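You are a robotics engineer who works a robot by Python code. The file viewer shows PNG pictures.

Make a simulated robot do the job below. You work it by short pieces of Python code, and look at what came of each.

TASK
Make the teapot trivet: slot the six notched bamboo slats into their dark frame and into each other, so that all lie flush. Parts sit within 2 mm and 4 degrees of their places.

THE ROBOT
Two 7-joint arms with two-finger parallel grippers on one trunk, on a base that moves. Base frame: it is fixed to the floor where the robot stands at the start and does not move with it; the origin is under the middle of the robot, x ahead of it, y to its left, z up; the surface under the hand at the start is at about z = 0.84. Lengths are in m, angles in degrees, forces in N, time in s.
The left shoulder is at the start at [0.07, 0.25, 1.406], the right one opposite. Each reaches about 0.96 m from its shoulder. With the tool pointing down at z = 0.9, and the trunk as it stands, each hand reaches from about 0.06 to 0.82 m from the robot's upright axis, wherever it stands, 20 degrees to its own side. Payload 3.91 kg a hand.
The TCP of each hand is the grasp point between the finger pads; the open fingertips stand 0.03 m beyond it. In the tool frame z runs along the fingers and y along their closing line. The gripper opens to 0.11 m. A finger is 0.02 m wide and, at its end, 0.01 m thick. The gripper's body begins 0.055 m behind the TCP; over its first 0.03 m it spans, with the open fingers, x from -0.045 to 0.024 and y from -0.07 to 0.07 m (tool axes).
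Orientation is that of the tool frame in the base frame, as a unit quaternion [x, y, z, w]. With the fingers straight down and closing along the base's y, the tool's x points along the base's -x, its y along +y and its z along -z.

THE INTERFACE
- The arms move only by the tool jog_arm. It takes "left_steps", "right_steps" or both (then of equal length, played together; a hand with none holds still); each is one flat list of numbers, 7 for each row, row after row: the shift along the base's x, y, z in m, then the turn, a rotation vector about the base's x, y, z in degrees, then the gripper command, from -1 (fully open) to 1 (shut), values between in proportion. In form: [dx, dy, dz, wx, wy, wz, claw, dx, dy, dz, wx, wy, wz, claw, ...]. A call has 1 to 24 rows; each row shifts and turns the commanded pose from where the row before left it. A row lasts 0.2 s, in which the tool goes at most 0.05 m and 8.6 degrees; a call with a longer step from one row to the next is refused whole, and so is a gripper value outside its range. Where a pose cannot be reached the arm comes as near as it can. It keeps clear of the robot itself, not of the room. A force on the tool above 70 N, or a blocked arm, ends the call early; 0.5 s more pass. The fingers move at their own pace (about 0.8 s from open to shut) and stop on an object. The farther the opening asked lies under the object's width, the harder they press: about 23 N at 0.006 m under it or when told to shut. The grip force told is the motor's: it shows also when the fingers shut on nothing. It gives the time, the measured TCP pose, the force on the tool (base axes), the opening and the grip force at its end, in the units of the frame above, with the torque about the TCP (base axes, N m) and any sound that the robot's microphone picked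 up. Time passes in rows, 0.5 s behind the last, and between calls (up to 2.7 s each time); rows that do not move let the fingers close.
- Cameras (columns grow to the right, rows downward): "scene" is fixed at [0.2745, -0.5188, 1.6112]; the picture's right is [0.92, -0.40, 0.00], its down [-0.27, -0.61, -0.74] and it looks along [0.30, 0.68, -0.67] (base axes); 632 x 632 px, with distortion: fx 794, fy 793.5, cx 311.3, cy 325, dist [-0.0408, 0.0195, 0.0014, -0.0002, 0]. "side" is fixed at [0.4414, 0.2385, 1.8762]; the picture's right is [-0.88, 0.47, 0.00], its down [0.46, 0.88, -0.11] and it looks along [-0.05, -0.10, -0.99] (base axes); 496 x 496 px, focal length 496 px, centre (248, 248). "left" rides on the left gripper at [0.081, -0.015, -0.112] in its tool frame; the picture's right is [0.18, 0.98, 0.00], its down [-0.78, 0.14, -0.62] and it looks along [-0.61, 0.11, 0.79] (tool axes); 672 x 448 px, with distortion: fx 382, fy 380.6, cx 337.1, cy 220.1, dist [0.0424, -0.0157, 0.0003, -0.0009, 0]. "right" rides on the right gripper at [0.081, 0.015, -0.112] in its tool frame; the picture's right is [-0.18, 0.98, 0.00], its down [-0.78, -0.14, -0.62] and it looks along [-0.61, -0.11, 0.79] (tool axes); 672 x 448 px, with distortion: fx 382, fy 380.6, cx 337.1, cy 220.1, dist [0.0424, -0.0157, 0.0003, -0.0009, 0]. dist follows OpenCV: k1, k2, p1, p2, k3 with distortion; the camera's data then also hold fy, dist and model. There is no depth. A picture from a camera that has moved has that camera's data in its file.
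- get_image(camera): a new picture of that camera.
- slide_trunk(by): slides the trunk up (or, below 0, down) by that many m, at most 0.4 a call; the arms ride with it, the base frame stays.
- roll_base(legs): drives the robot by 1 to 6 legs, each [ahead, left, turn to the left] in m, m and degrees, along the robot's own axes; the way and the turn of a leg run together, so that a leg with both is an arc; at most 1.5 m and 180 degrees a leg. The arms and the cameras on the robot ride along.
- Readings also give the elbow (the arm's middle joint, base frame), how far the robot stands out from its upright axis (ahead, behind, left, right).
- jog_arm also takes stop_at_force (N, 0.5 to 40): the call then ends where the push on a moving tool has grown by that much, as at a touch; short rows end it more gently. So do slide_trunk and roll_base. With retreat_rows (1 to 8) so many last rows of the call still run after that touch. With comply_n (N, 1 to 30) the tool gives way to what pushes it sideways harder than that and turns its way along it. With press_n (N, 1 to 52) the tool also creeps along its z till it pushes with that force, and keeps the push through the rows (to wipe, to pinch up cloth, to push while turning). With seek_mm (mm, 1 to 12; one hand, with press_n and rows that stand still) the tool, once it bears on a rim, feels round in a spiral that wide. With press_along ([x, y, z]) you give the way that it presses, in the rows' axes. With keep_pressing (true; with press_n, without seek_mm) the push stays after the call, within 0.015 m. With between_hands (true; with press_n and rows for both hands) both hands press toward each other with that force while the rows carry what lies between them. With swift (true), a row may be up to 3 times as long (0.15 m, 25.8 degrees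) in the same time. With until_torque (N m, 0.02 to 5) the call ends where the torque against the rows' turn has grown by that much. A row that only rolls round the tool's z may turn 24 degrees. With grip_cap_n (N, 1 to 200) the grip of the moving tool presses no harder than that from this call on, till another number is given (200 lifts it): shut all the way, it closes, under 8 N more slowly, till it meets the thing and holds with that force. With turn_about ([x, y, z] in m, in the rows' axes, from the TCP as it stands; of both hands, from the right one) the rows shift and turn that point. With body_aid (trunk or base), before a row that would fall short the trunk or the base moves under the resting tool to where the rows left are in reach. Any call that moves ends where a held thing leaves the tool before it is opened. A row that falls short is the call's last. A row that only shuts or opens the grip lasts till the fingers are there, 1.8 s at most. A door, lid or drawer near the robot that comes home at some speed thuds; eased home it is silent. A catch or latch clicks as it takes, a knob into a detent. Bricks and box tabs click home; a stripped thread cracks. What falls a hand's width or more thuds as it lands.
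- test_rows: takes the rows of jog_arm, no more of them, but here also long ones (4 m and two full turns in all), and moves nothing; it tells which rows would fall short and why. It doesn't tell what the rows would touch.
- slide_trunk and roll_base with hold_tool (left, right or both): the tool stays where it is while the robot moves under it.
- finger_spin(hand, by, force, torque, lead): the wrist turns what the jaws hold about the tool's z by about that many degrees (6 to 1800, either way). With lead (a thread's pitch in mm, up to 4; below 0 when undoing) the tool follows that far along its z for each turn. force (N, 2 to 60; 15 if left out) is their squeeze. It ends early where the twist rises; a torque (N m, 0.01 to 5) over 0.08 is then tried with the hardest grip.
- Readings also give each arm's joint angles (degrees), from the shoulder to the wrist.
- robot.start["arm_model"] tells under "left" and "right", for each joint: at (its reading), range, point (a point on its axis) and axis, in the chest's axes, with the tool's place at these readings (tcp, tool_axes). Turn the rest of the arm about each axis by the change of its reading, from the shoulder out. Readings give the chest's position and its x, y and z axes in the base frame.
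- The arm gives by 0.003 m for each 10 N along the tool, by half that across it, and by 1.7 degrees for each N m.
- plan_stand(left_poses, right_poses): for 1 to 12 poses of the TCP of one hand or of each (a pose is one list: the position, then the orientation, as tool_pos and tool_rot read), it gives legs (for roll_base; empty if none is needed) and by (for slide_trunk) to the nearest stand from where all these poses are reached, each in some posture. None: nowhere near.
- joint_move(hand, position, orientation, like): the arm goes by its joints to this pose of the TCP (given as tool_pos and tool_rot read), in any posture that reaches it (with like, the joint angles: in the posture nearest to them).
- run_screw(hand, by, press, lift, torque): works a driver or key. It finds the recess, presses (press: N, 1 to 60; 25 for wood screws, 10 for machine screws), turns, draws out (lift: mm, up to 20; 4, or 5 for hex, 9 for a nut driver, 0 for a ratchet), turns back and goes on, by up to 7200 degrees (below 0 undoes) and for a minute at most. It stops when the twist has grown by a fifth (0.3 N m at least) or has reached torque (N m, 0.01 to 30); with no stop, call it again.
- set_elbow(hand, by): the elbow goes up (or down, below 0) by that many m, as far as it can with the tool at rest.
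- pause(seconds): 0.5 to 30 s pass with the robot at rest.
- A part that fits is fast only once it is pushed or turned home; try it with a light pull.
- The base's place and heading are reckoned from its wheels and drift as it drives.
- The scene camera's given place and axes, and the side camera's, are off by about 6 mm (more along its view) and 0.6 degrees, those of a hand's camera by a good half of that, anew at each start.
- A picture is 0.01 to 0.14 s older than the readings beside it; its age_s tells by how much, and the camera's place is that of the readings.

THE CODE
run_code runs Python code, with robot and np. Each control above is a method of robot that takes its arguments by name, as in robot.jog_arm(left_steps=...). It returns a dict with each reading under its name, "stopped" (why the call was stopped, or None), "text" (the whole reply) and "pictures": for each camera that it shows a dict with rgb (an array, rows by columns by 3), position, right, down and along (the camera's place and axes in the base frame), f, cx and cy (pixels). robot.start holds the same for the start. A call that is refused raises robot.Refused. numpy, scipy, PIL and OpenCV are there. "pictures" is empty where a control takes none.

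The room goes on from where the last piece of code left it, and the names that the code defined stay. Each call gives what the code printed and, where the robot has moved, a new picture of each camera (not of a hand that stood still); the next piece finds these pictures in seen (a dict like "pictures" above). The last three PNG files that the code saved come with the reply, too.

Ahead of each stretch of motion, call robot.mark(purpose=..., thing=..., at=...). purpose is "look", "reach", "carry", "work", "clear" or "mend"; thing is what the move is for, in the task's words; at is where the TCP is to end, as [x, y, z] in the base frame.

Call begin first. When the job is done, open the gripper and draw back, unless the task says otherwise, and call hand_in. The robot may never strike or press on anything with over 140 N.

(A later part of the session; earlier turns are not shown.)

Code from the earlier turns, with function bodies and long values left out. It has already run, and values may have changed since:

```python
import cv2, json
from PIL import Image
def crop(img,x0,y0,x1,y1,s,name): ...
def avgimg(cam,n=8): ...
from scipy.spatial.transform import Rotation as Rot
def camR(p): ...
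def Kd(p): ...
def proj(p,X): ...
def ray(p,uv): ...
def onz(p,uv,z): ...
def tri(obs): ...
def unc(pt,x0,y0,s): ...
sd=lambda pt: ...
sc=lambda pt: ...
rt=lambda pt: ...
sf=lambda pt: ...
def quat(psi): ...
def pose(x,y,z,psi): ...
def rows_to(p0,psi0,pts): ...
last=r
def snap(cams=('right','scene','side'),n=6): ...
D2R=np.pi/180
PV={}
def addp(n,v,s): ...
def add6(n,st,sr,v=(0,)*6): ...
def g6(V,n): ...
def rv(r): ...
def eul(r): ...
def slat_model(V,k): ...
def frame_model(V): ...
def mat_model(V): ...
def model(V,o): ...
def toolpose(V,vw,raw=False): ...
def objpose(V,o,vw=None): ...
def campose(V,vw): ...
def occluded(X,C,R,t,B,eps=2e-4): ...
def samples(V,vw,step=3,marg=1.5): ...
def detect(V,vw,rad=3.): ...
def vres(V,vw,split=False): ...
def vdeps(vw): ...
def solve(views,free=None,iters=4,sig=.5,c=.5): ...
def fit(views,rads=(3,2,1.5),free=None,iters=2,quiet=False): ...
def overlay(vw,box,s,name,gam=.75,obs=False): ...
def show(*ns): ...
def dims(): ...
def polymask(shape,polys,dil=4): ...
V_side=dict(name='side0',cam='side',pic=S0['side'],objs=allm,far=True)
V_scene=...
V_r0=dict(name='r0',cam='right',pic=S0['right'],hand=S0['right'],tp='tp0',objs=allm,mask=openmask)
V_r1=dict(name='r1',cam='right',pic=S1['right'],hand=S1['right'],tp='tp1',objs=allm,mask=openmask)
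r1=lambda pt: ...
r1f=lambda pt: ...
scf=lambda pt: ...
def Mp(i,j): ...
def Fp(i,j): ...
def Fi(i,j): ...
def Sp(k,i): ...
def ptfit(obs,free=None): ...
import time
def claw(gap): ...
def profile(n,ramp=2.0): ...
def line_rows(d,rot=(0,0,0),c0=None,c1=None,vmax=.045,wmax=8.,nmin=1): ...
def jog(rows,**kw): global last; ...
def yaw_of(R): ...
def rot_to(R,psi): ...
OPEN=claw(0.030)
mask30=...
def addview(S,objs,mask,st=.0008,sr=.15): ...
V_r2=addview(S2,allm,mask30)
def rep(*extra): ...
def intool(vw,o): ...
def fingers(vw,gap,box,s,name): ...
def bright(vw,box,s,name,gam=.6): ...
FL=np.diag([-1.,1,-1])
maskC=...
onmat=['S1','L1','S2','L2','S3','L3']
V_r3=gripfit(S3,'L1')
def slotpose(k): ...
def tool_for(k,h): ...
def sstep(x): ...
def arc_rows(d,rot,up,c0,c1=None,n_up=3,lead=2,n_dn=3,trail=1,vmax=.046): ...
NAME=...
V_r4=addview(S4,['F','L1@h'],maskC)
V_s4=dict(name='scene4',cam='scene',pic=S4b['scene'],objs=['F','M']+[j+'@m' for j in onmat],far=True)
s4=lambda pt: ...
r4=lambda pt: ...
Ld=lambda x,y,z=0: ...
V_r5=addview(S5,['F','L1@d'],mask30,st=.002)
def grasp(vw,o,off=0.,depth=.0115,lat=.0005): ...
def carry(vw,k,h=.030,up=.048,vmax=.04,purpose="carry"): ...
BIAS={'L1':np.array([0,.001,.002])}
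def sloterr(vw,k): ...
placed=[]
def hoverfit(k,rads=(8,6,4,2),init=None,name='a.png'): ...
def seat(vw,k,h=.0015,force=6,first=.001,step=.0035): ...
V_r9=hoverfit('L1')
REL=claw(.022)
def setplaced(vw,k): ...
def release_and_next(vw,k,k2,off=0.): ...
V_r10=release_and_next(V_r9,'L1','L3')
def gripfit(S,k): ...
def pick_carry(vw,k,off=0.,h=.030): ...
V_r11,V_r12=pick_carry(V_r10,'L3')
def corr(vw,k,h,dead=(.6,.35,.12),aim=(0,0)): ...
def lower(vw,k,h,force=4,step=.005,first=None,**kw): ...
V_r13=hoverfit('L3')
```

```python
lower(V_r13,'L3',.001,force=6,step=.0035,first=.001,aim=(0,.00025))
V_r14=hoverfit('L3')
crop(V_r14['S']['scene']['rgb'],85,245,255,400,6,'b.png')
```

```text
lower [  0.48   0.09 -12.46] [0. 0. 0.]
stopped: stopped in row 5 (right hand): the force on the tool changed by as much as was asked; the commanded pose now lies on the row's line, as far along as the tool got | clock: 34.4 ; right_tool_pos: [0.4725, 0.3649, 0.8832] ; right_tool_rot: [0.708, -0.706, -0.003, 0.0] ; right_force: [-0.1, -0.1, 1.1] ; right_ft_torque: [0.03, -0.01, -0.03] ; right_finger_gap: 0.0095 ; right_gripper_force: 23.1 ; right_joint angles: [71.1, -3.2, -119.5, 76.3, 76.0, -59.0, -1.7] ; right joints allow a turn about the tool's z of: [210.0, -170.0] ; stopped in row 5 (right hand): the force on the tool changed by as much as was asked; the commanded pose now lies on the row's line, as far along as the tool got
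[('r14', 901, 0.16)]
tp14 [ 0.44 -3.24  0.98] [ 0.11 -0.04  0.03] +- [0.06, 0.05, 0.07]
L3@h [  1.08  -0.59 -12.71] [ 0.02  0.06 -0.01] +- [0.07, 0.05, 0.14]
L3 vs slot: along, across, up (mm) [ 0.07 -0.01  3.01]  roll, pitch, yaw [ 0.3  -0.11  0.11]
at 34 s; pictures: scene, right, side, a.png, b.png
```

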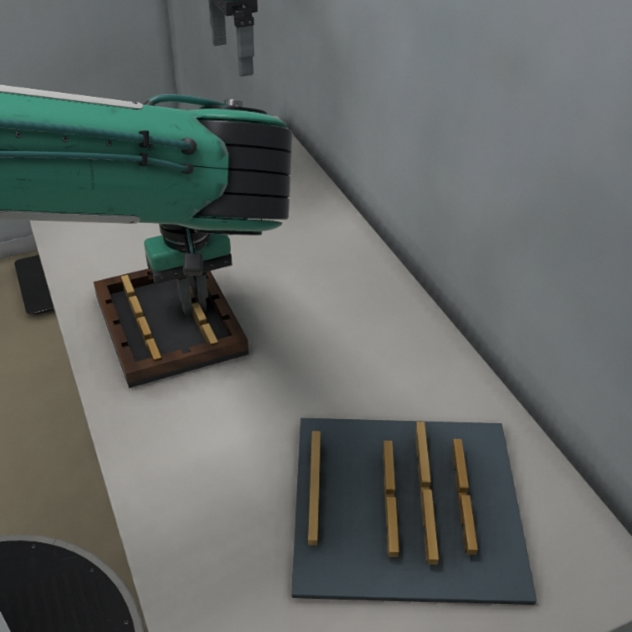

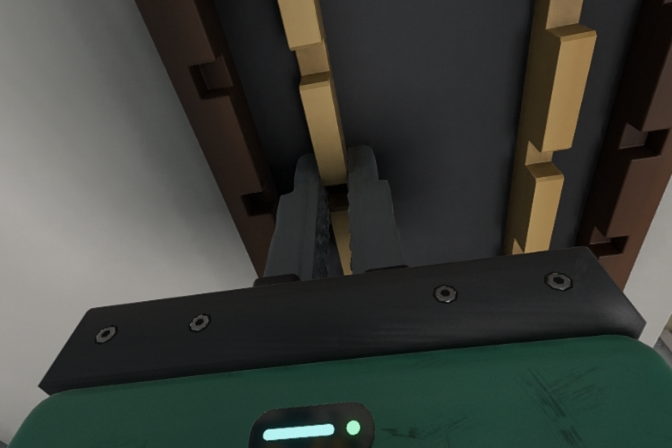

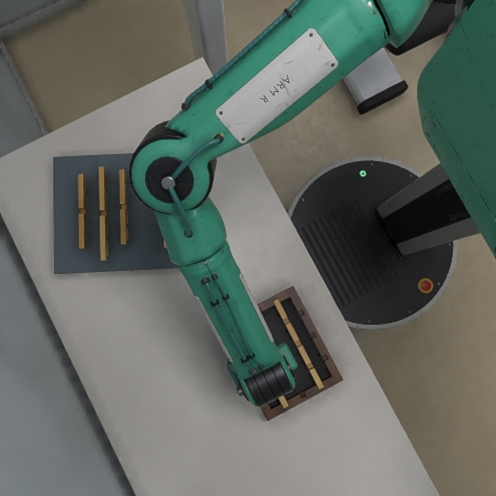

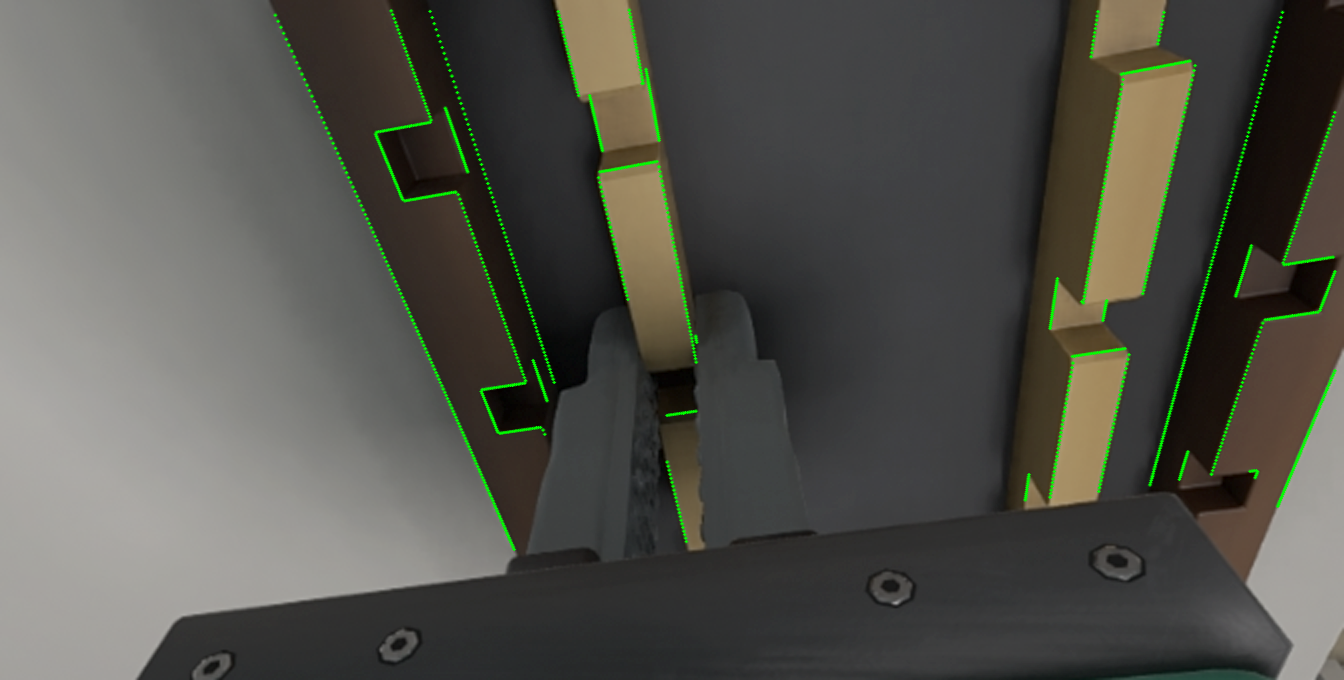

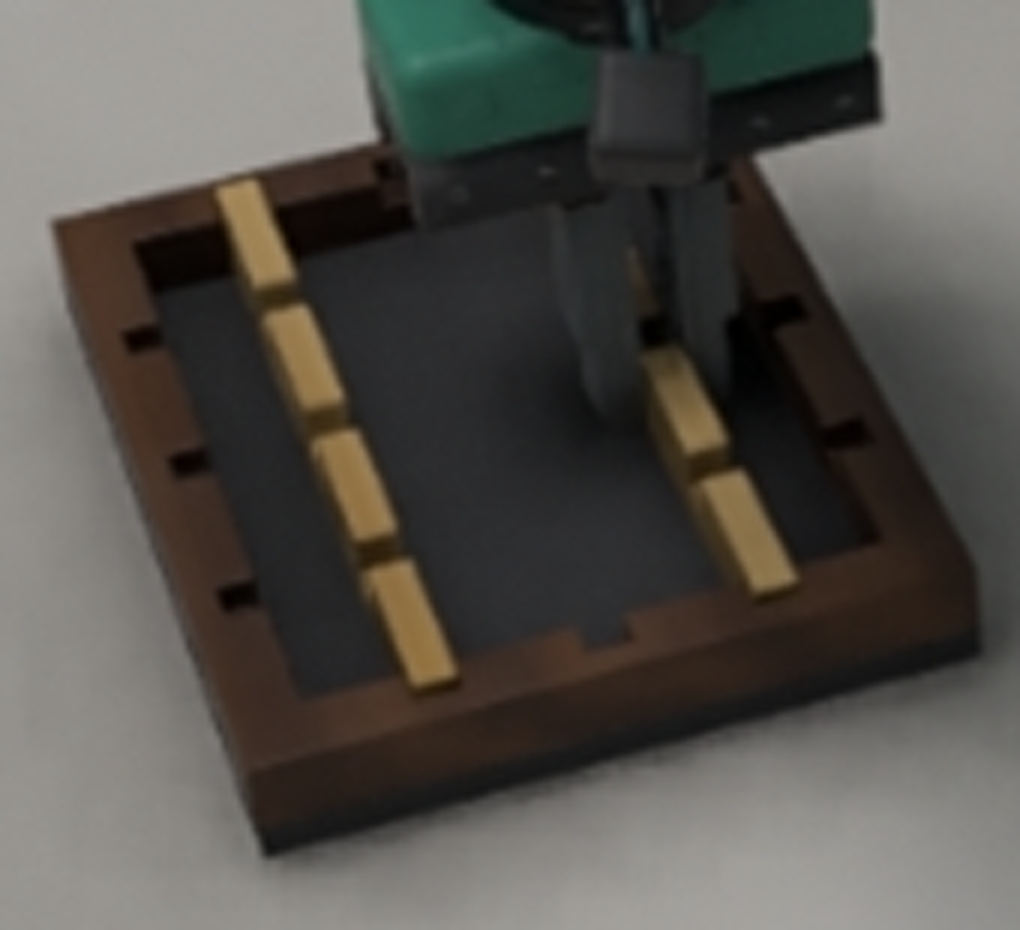

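```python
V_r15=release_and_next(V_r14,'L3','S2')
crop(V_r15['S']['side']['rgb'],205,275,355,430,6,'b.png')
# does the first slat reach the frame's floor? draw the floor line on its side face
def drawpts(vw,Xs,box,s,name,gam=.5):
    cam=campose(PV,vw); x0,y0,x1,y1=box; im=cv2.resize(vw['pic']['rgb'][y0:y1,x0:x1],None,fx=s,fy=s,interpolation=cv2.INTER_CUBIC); im=(255*np.clip(im/200.,0,1)**gam).astype(np.uint8)
    for X,c in Xs:
        for u in proj(cam,X): cv2.circle(im,tuple(int(round(a*8)) for a in (u-[x0,y0]+.5)*s-.5),12,c,-1,cv2.LINE_AA,3)
    Image.fromarray(im).save(name)
R,p=objpose(PV,'L1@p'); X=np.array([[x,-.005,0] for x in np.linspace(-.06,.06,25)])@R.T+p; X[:,2]=PV['F.t2']-PV['fh']
drawpts(V_r14,[(X,(0,255,0)),(X+[0,0,.003],(255,0,0))],(470,0,672,270),4,'c.png')
```

```text
every row is in reach 14
stopped: None | clock: 34.9 ; right_tool_pos: [0.4725, 0.3647, 0.8832] ; right_tool_rot: [0.708, -0.706, -0.003, 0.001] ; right_force: [0.0, -1.1, -0.3] ; right_mean force: [0.07, 0.02, 0.19] ; right_ft_torque: [-0.02, -0.01, -0.01] ; right_finger_gap: 0.0226 ; right_gripper_force: 0.0 ; right_joint angles: [71.1, -3.2, -119.4, 76.3, 76.1, -59.0, -1.8] ; right joints allow a turn about the tool's z of: [210.0, -170.0]
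stopped: None | clock: 38.9 ; right_tool_pos: [0.5827, -0.0489, 0.9195] ; right_tool_rot: [-0.538, 0.843, 0.002, -0.002] ; right_force: [-0.9, 0.2, -0.5] ; right_ft_torque: [-0.02, 0.02, 0.0] ; right_finger_gap: 0.0282 ; right_gripper_force: 0.0 ; right_joint angles: [80.1, 42.3, -121.5, 85.4, 84.4, -51.4, -17.9] ; right joints allow a turn about the tool's z of: [190.0, -150.0]
[('r15', 1349, 0.21)]
tp15 [ 0.22 -0.53 -1.14] [ 0.04 -0.04 -0.06] +- [0.05, 0.08, 0.03]
(array([ 0.0013,  0.0007, -0.0526]), array([-0.0032,  0.0006,  0.0037]))
at 39 s; pictures: scene, right, side, a.png, b.png, c.png
```

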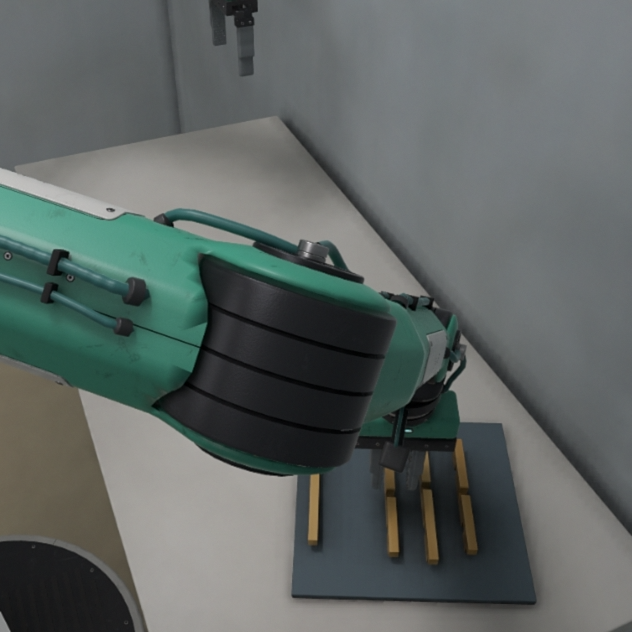

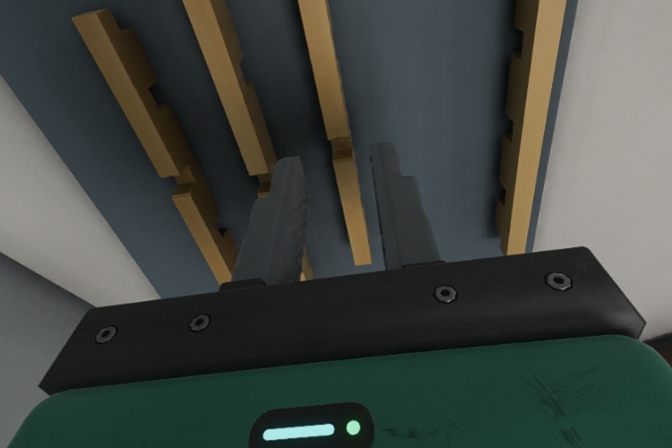

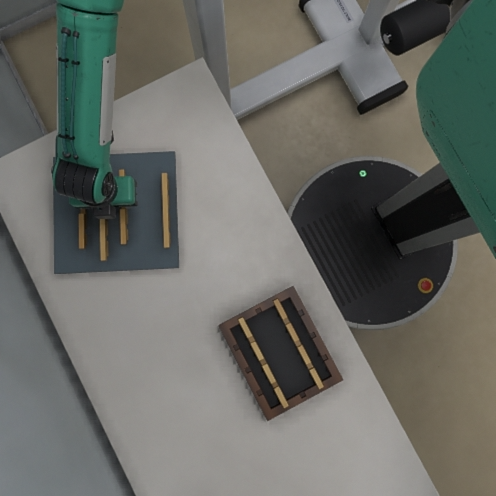

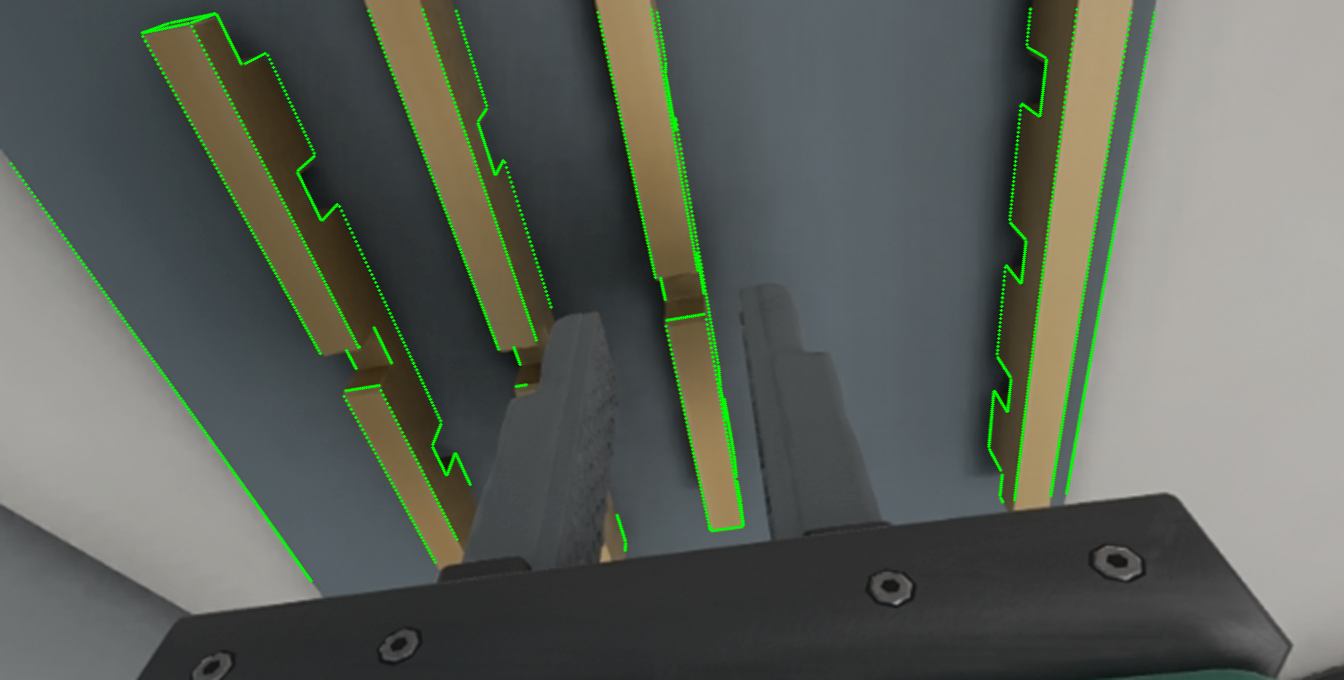

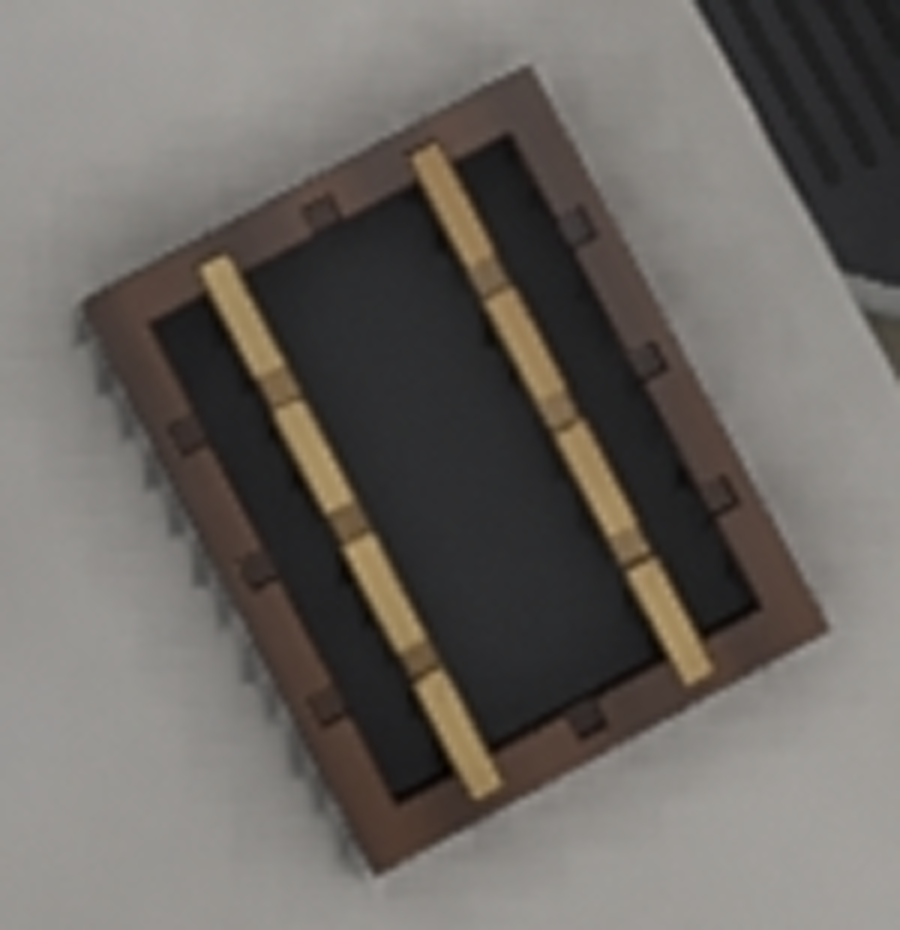

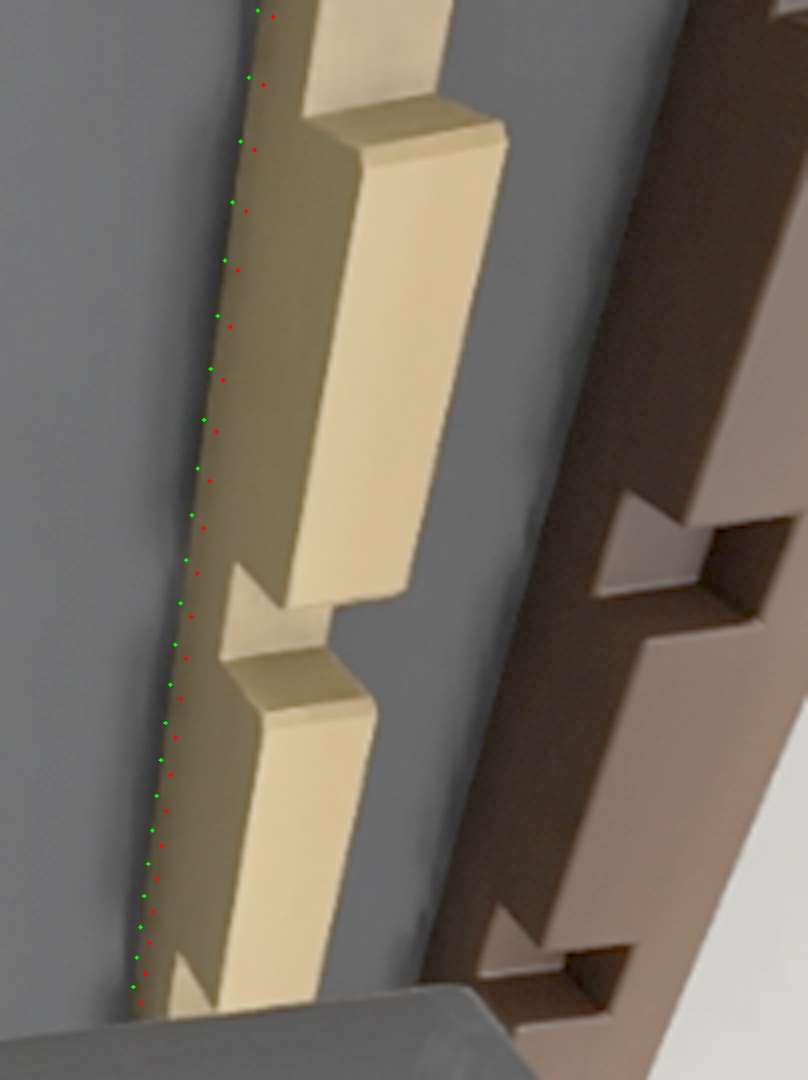

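```python
V_r16,V_r17=pick_carry(V_r15,'S2',h=.031)
def placedrep():
    for k in placed:
        Rs,ts=slotpose(k); R,p=objpose(PV,k+'@p'); print('  placed',k,np.round(Rs.T@(p-ts)*1000,2),np.round(Rot.from_matrix(Rs.T@R).as_euler('xyz',degrees=True),2))
placedrep()
```

```text
grasp delta [ -0.6   1.8 -38.8] [-0.11 -0.15  0.21]
stopped: None | clock: 40.5 ; right_tool_pos: [0.5828, -0.0456, 0.882] ; right_tool_rot: [-0.54, 0.842, 0.0, -0.001] ; right_force: [-0.4, 0.2, -0.1] ; right_mean force: [-0.09, 0.07, -0.21] ; right_ft_torque: [0.03, -0.01, -0.01] ; right_finger_gap: 0.0095 ; right_gripper_force: 22.9 ; right_joint angles: [75.7, 39.9, -121.0, 80.9, 83.2, -48.8, -18.6] ; right joints allow a turn about the tool's z of: [190.0, -150.0]
[('r16', 1213, 0.18)]
tp16 [ 0.35 -0.58  0.2 ] [ 0.04 -0.05 -0.  ] +- [0.04, 0.06, 0.02]
S2@m [582.82 -48.09   0.  ] [ 0.    0.   65.22] +- [0.47, 0.47, 0.0]
S2@g@m [582.82 -48.08   0.  ] [ 0.    0.   65.03] +- [0.21, 0.43, 0.0]
S2@h [ -0.7   -0.57 -13.87] [ 0.   -0.09 -0.3 ] +- [0.0, 0.0, 0.0]
every row is in reach 19 [0.4344 0.4137 0.9126] [  0.033    0.0211 -64.923 ]
stopped: None | clock: 45.5 ; right_tool_pos: [0.4326, 0.4165, 0.9111] ; right_tool_rot: [-0.004, 1.0, 0.0, -0.002] ; right_force: [-0.1, -1.3, -0.2] ; right_ft_torque: [0.0, -0.01, 0.01] ; right_finger_gap: 0.0095 ; right_gripper_force: 23.0 ; right_joint angles: [66.5, -6.5, -110.9, 78.1, 69.3, -68.8, 92.4] ; right joints allow a turn about the tool's z of: [110.0, -260.0]
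[('r17', 1347, 0.19)]
tp17 [-0.17 -1.27  1.22] [-0.03 -0.08  0.05] +- [0.06, 0.07, 0.1]
S2@h [ -0.71  -0.67 -13.94] [ 0.02 -0.11 -0.26] +- [0.3, 0.05, 0.15]
S2 vs slot: along, across, up (mm) [-1.75  3.   30.92]  roll, pitch, yaw [0.02 0.01 0.18]
  placed L1 [ 0.69 -0.56  2.83] [ 0.02  0.05 -0.15]
  placed L3 [0.71 0.28 3.12] [-0.07  0.06 -0.03]
at 46 s; pictures: scene, right, side, b.png, a.png
```

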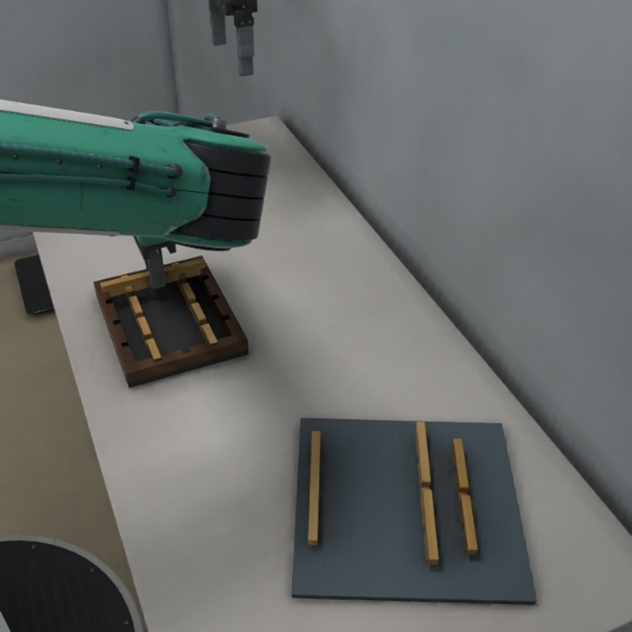

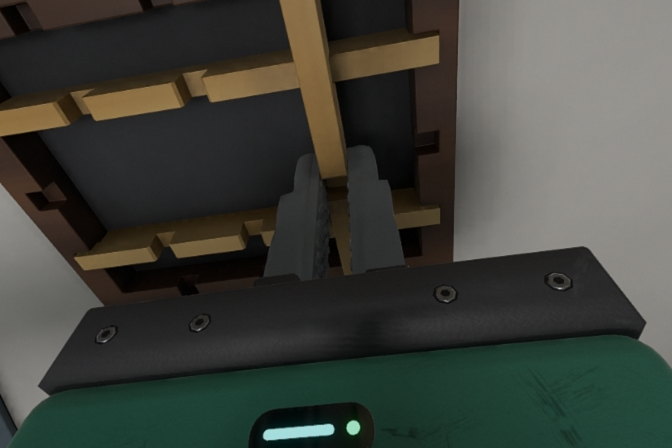

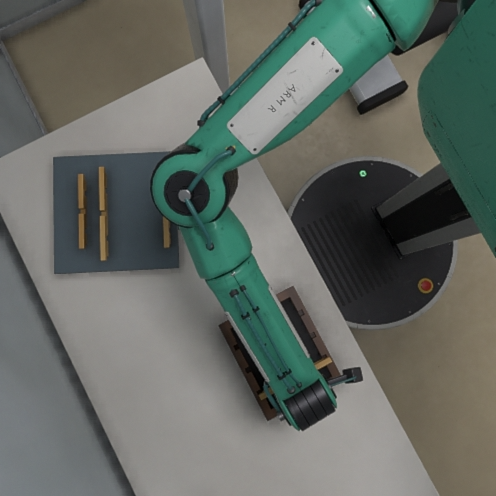

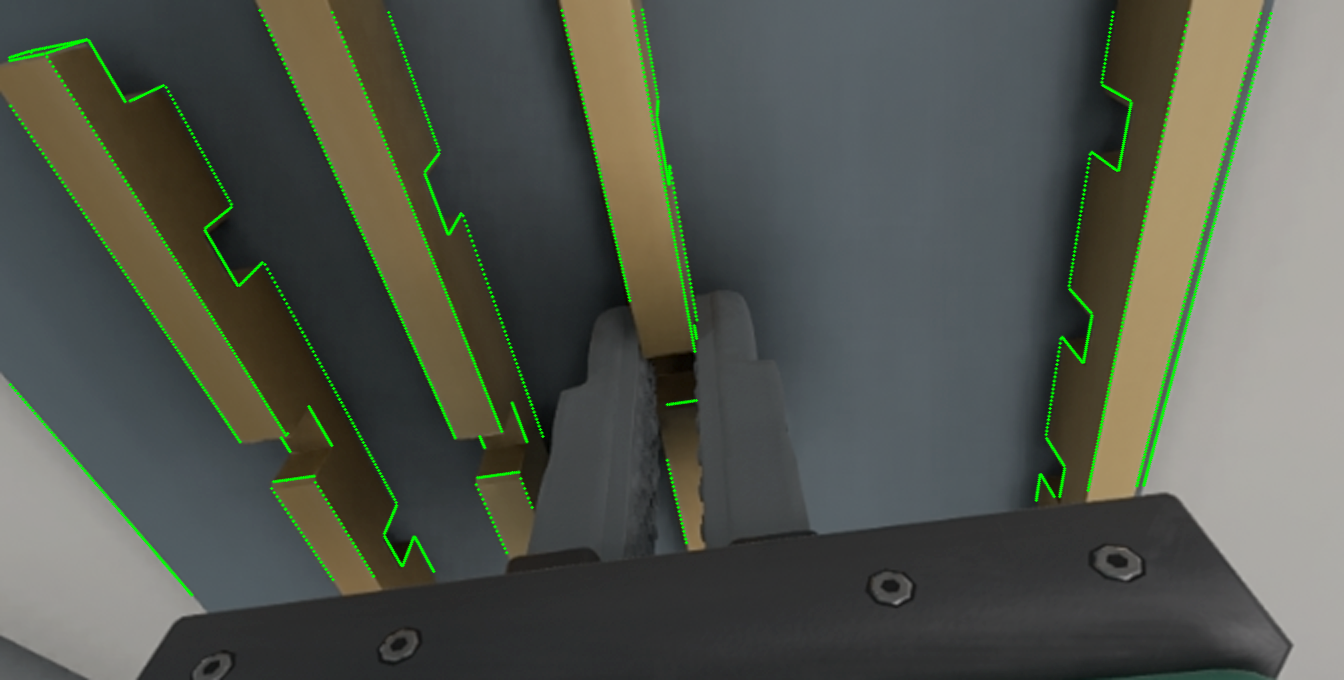

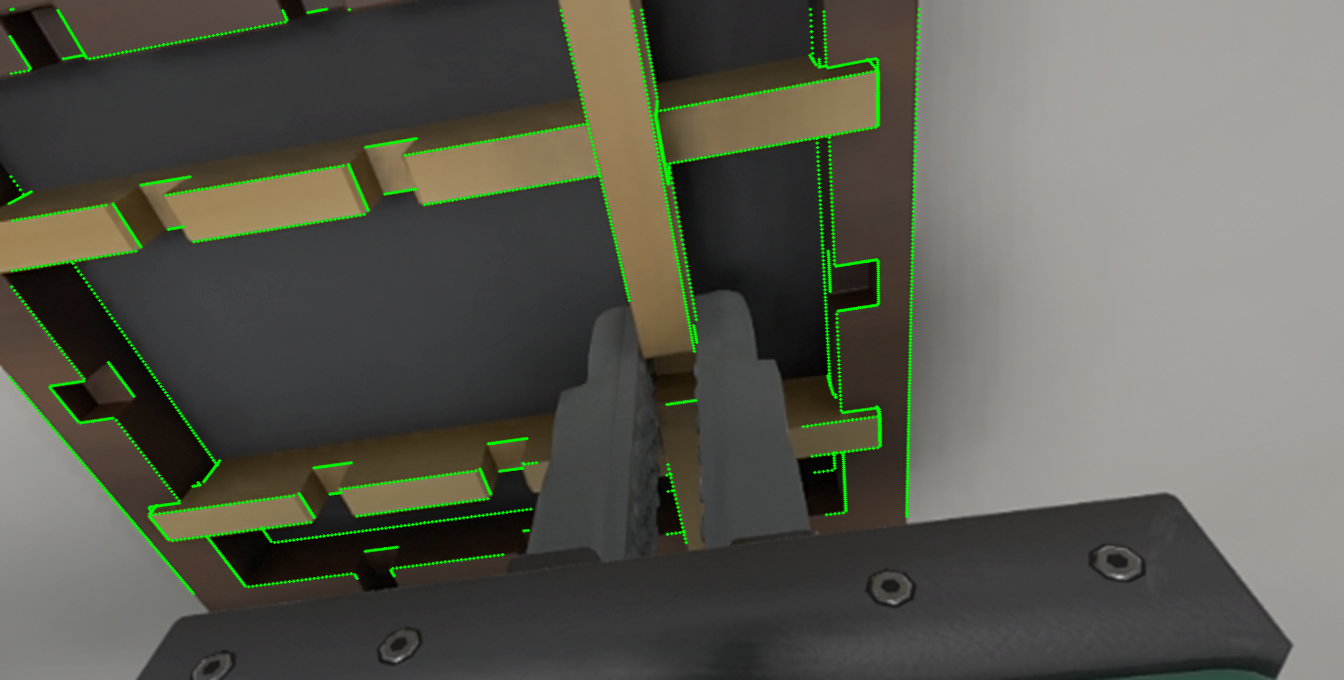

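```python
PVbak=dict(PV)
V_side15=dict(name='side15',cam='side',pic=V_r15['S']['side'],objs=['F','L1@p','L3@p'],far=True)
V_s17=dict(name='scene17',cam='scene',pic=V_r17['S']['scene'],hand=V_r17['hand'],tp=V_r17['tp'],objs=['F','L1@p','L3@p','S2@h'],far=True,mask=polymask((632,632),[[(135,230),(180,230),(178,253),(162,257),(166,287),(151,289),(143,255)]],dil=2))
VIEWS=[V_side,V_scene,V_r0,V_r1,V_r2,V_r3,V_r4,V_s4,V_r5,V_r10,V_r11,V_r12,V_r13,V_r14,V_r15,V_r16,V_r17,V_side15,V_s17]
t=time.time(); fit(VIEWS,(2,1.5)); print(time.time()-t)
rep('F','M','S2@h','L3@h'); placedrep(); sloterr(V_r17,'S2'); sloterr(V_r14,'L3')
print(intool(V_r16,'S2@g@m'),intool(V_r11,'L3@g@m'))
overlay(V_s17,(85,245,255,400),7,'a.png'); overlay(V_r17,(0,0,250,310),4,'b.png',gam=.55); overlay(V_r17,(250,0,480,290),4,'c.png',gam=.55)
```

```text
[('side0', 963, 0.15), ('scene1', 1295, 0.13), ('r0', 758, 0.11), ('r1', 996, 0.12), ('r2', 1621, 0.16), ('r3', 1310, 0.16), ('r4', 1098, 0.21), ('scene4', 1142, 0.12), ('r5', 761, 0.28), ('r10', 1147, 0.24), ('r11', 874, 0.21), ('r12', 1056, 0.15), ('r13', 979, 0.13), ('r14', 905, 0.13), ('r15', 1352, 0.16), ('r16', 1220, 0.14), ('r17', 1352, 0.18), ('side15', 545, 0.24), ('scene17', 539, 0.14)]
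3.4971439838409424
{'Ll': 194.69, 'Ls': 155.02, 'pl': 49.85, 'ps': 40.11, 'W': 9.85, 'H': 22.69, 'Nw': 11.57, 'T': 9.56, 'th': 10.51, 'nd': 11.23, 'fA': 171.27, 'fB': 211.2, 'fa': 138.33, 'fb': 178.07, 'pw': 11.11, 'pd': 9.43, 'pv': 8.6, 'fh': 18.53, 'bh': 9.71, 'mA': 249.71, 'mB': 259.1, 'mh': 6.5, 'ch': 1.41}
scene [1.19 2.25 1.58] [-0.39 -0.18  0.58] +- [0.84, 1.2, 1.21]
side [ 3.79  6.54 -2.97] [ 0.12 -0.03  0.17] +- [2.05, 1.73, 2.09]
right [ 0.65 -0.8   1.25] [-0.06 -0.04  0.03] +- [0.31, 0.23, 0.26]
tp0 [3.78 2.1  0.93] [-0.03  0.02  0.06] +- [0.47, 0.55, 0.49]
tp1 [ 0.72 -0.1  -0.31] [ 0.04 -0.1  -0.02] +- [0.42, 0.4, 0.41]
tp2 [-0.61  0.96 -0.55] [-0.01 -0.07  0.06] +- [0.27, 0.3, 0.29]
tp3 [ 0.28 -0.9   0.36] [-0.04  0.06 -0.01] +- [0.27, 0.29, 0.3]
tp4 [ 0.66 -2.84 -0.11] [-0.08  0.06 -0.06] +- [0.41, 0.43, 0.29]
tp5 [ 0.8  -1.28 -0.11] [-0.    0.03  0.05] +- [0.38, 0.4, 0.3]
tp10 [-0.49  0.12 -0.61] [-0.06  0.09 -0.09] +- [0.33, 0.35, 0.32]
tp11 [-0.96  0.11  0.65] [-0.04 -0.08  0.03] +- [0.32, 0.35, 0.33]
tp12 [ 0.57 -2.13  0.68] [ 0.    0.05 -0.07] +- [0.42, 0.44, 0.29]
tp13 [ 1.11 -2.61 -0.11] [-0.02  0.11  0.03] +- [0.41, 0.43, 0.29]
tp14 [ 0.4  -3.01  1.13] [ 0.02 -0.02  0.02] +- [0.41, 0.43, 0.3]
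tp15 [ 0.34 -0.32 -1.12] [ 0.01 -0.   -0.05] +- [0.27, 0.3, 0.29]
tp16 [ 0.43 -0.43  0.21] [-0.01 -0.01  0.01] +- [0.27, 0.3, 0.3]
tp17 [-0.17 -1.35  1.52] [ 0.05 -0.04  0.08] +- [0.47, 0.47, 0.29]
F [433.69 363.37 867.82] [0.   0.   0.11] +- [0.4, 0.4, 0.28]
M [604.42 -51.27 844.95] [ 0.    0.   65.22] +- [0.25, 0.28, 0.33]
S2@h [ -0.76  -0.64 -13.99] [ 0.01 -0.08 -0.28] +- [0.28, 0.19, 0.14]
L3@h [  1.05  -0.55 -12.61] [ 0.05  0.09 -0.03] +- [0.24, 0.19, 0.14]
{'scene.f': 0.0013, 'scene.b': 0.1637, 'scene.cx': -0.2103, 'scene.cy': -0.2409, 'side.f': 0.0002, 'side.b': 0.1452, 'side.cx': -0.1591, 'side.cy': -0.2737, 'right.f': -0.0017, 'right.b': 0.0982, 'right.cx': -0.4334, 'right.cy': 0.3677}
  placed L1 [ 0.35 -0.48  3.16] [ 0.14 -0.12 -0.11]
  placed L3 [0.57 0.47 3.22] [-0.05  0.01 -0.02]
S2 vs slot: along, across, up (mm) [-1.73  2.85 31.12]  roll, pitch, yaw [0.09 0.07 0.18]
L3 vs slot: along, across, up (mm) [0.19 0.05 3.21]  roll, pitch, yaw [0.35 0.01 0.09]
(array([-0.0008, -0.0005, -0.014 ]), array([ 0.0004, -0.0025, -0.0053])) (array([ 0.0011, -0.0006, -0.0128]), array([0.0038, 0.0006, 0.    ]))
at 46 s; pictures: a.png, b.png, c.png
```

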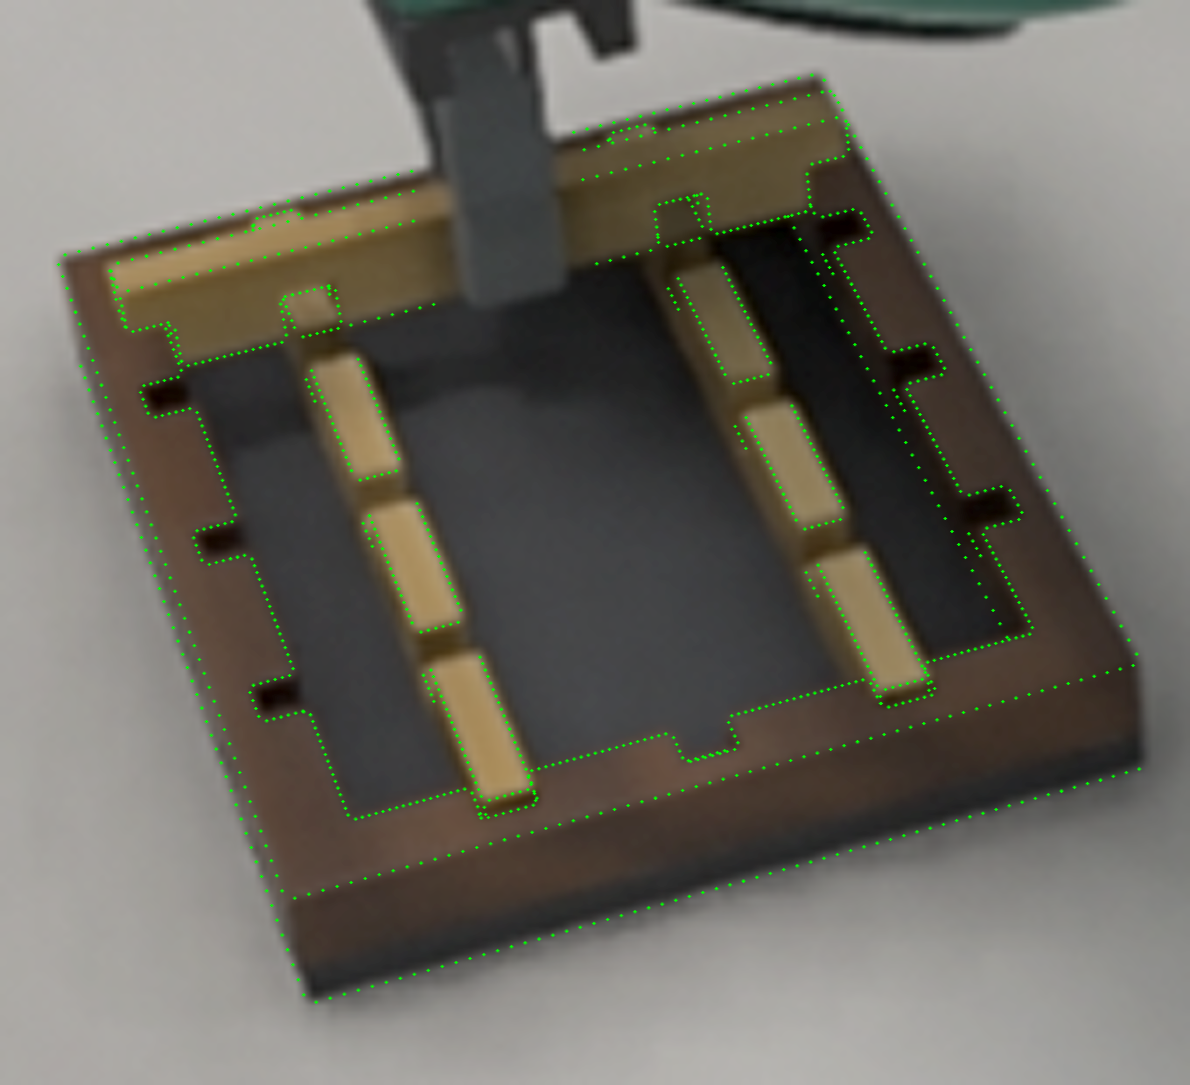

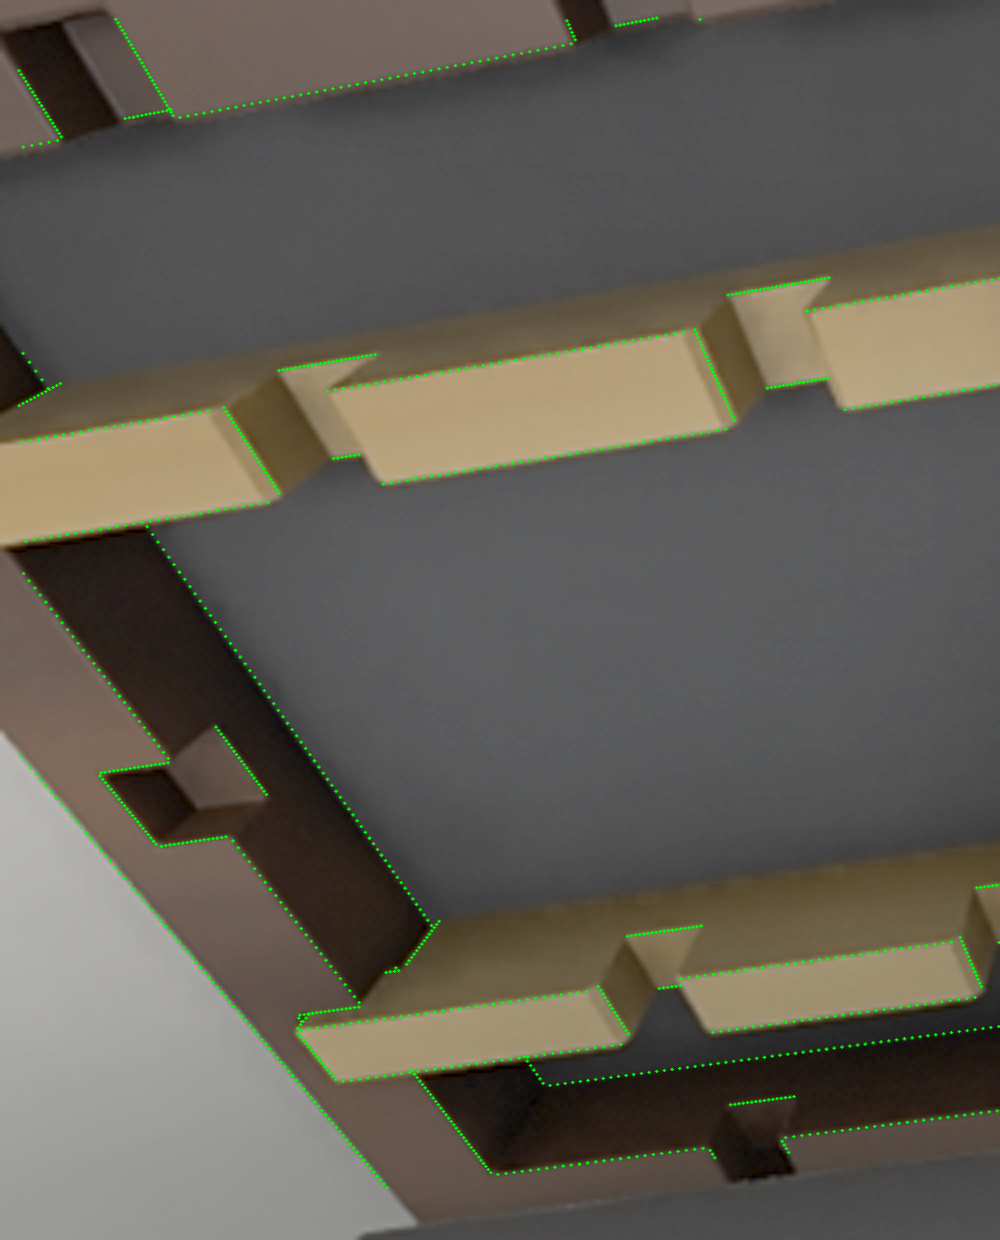

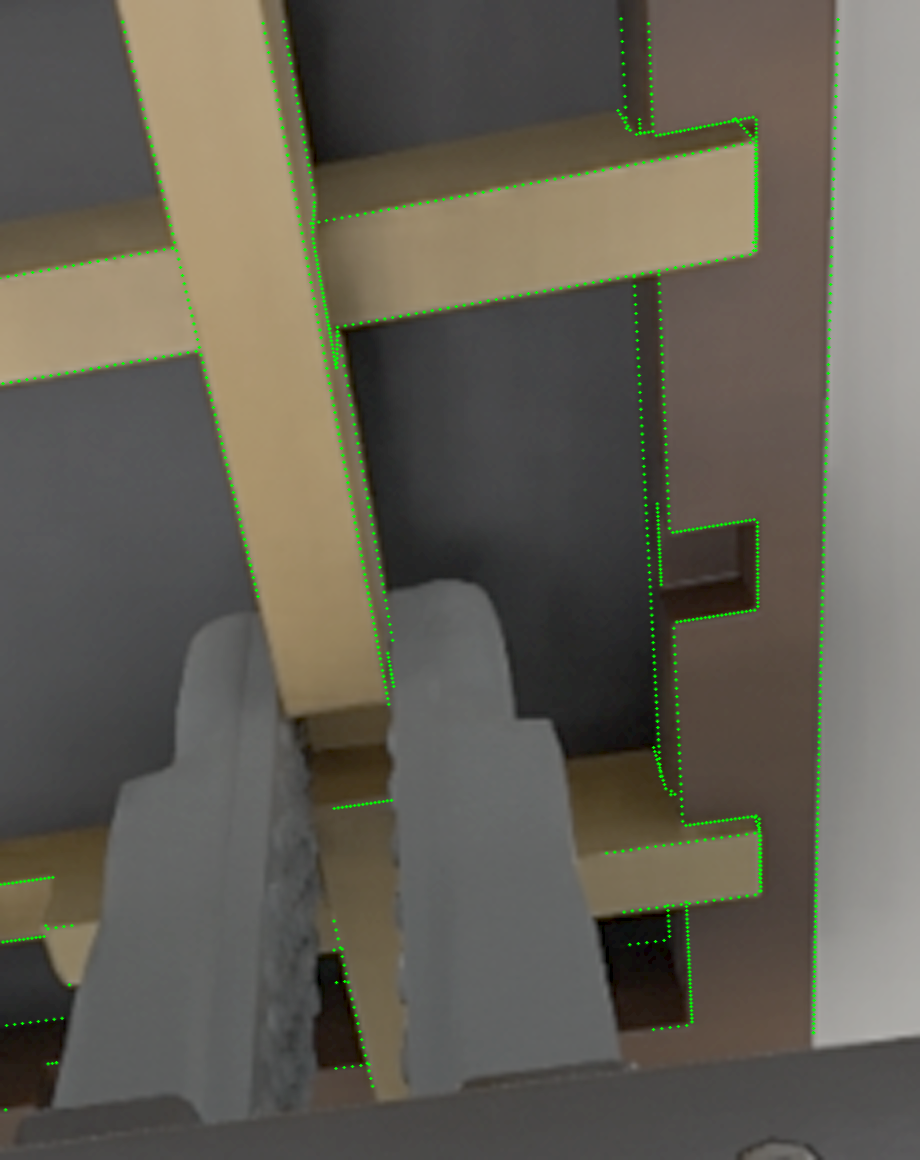

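```python
lower(V_r17,'S2',.0165,first=.003,aim=(0,.0002))
V_r18=hoverfit('S2'); placedrep()
```

```text
lower [  1.75  -2.67 -14.62] [ 0.    0.   -0.18]
stopped: None | clock: 46.8 ; right_tool_pos: [0.434, 0.4146, 0.8969] ; right_tool_rot: [0.0, 1.0, 0.0, -0.001] ; right_force: [1.0, 0.6, 1.3] ; right_ft_torque: [0.01, -0.03, 0.01] ; right_finger_gap: 0.0095 ; right_gripper_force: 23.3 ; right_joint angles: [65.7, -6.8, -112.2, 76.4, 69.3, -67.2, 92.1] ; right joints allow a turn about the tool's z of: [110.0, -260.0]
[('r18', 1293, 0.17)]
tp18 [ 1.05 -0.47 -0.01] [-0.02  0.01 -0.01] +- [0.05, 0.06, 0.09]
S2@h [ -0.7   -0.61 -13.92] [ 0.01 -0.1  -0.25] +- [0.3, 0.04, 0.15]
S2 vs slot: along, across, up (mm) [-0.02  0.05 15.88]  roll, pitch, yaw [-0.02  0.17 -0.32]
  placed L1 [ 0.07 -0.47  3.08] [ 0.02  0.05 -0.08]
  placed L3 [0.66 0.6  3.25] [-0.07  0.03 -0.07]
at 47 s; pictures: scene, right, side, a.png
```

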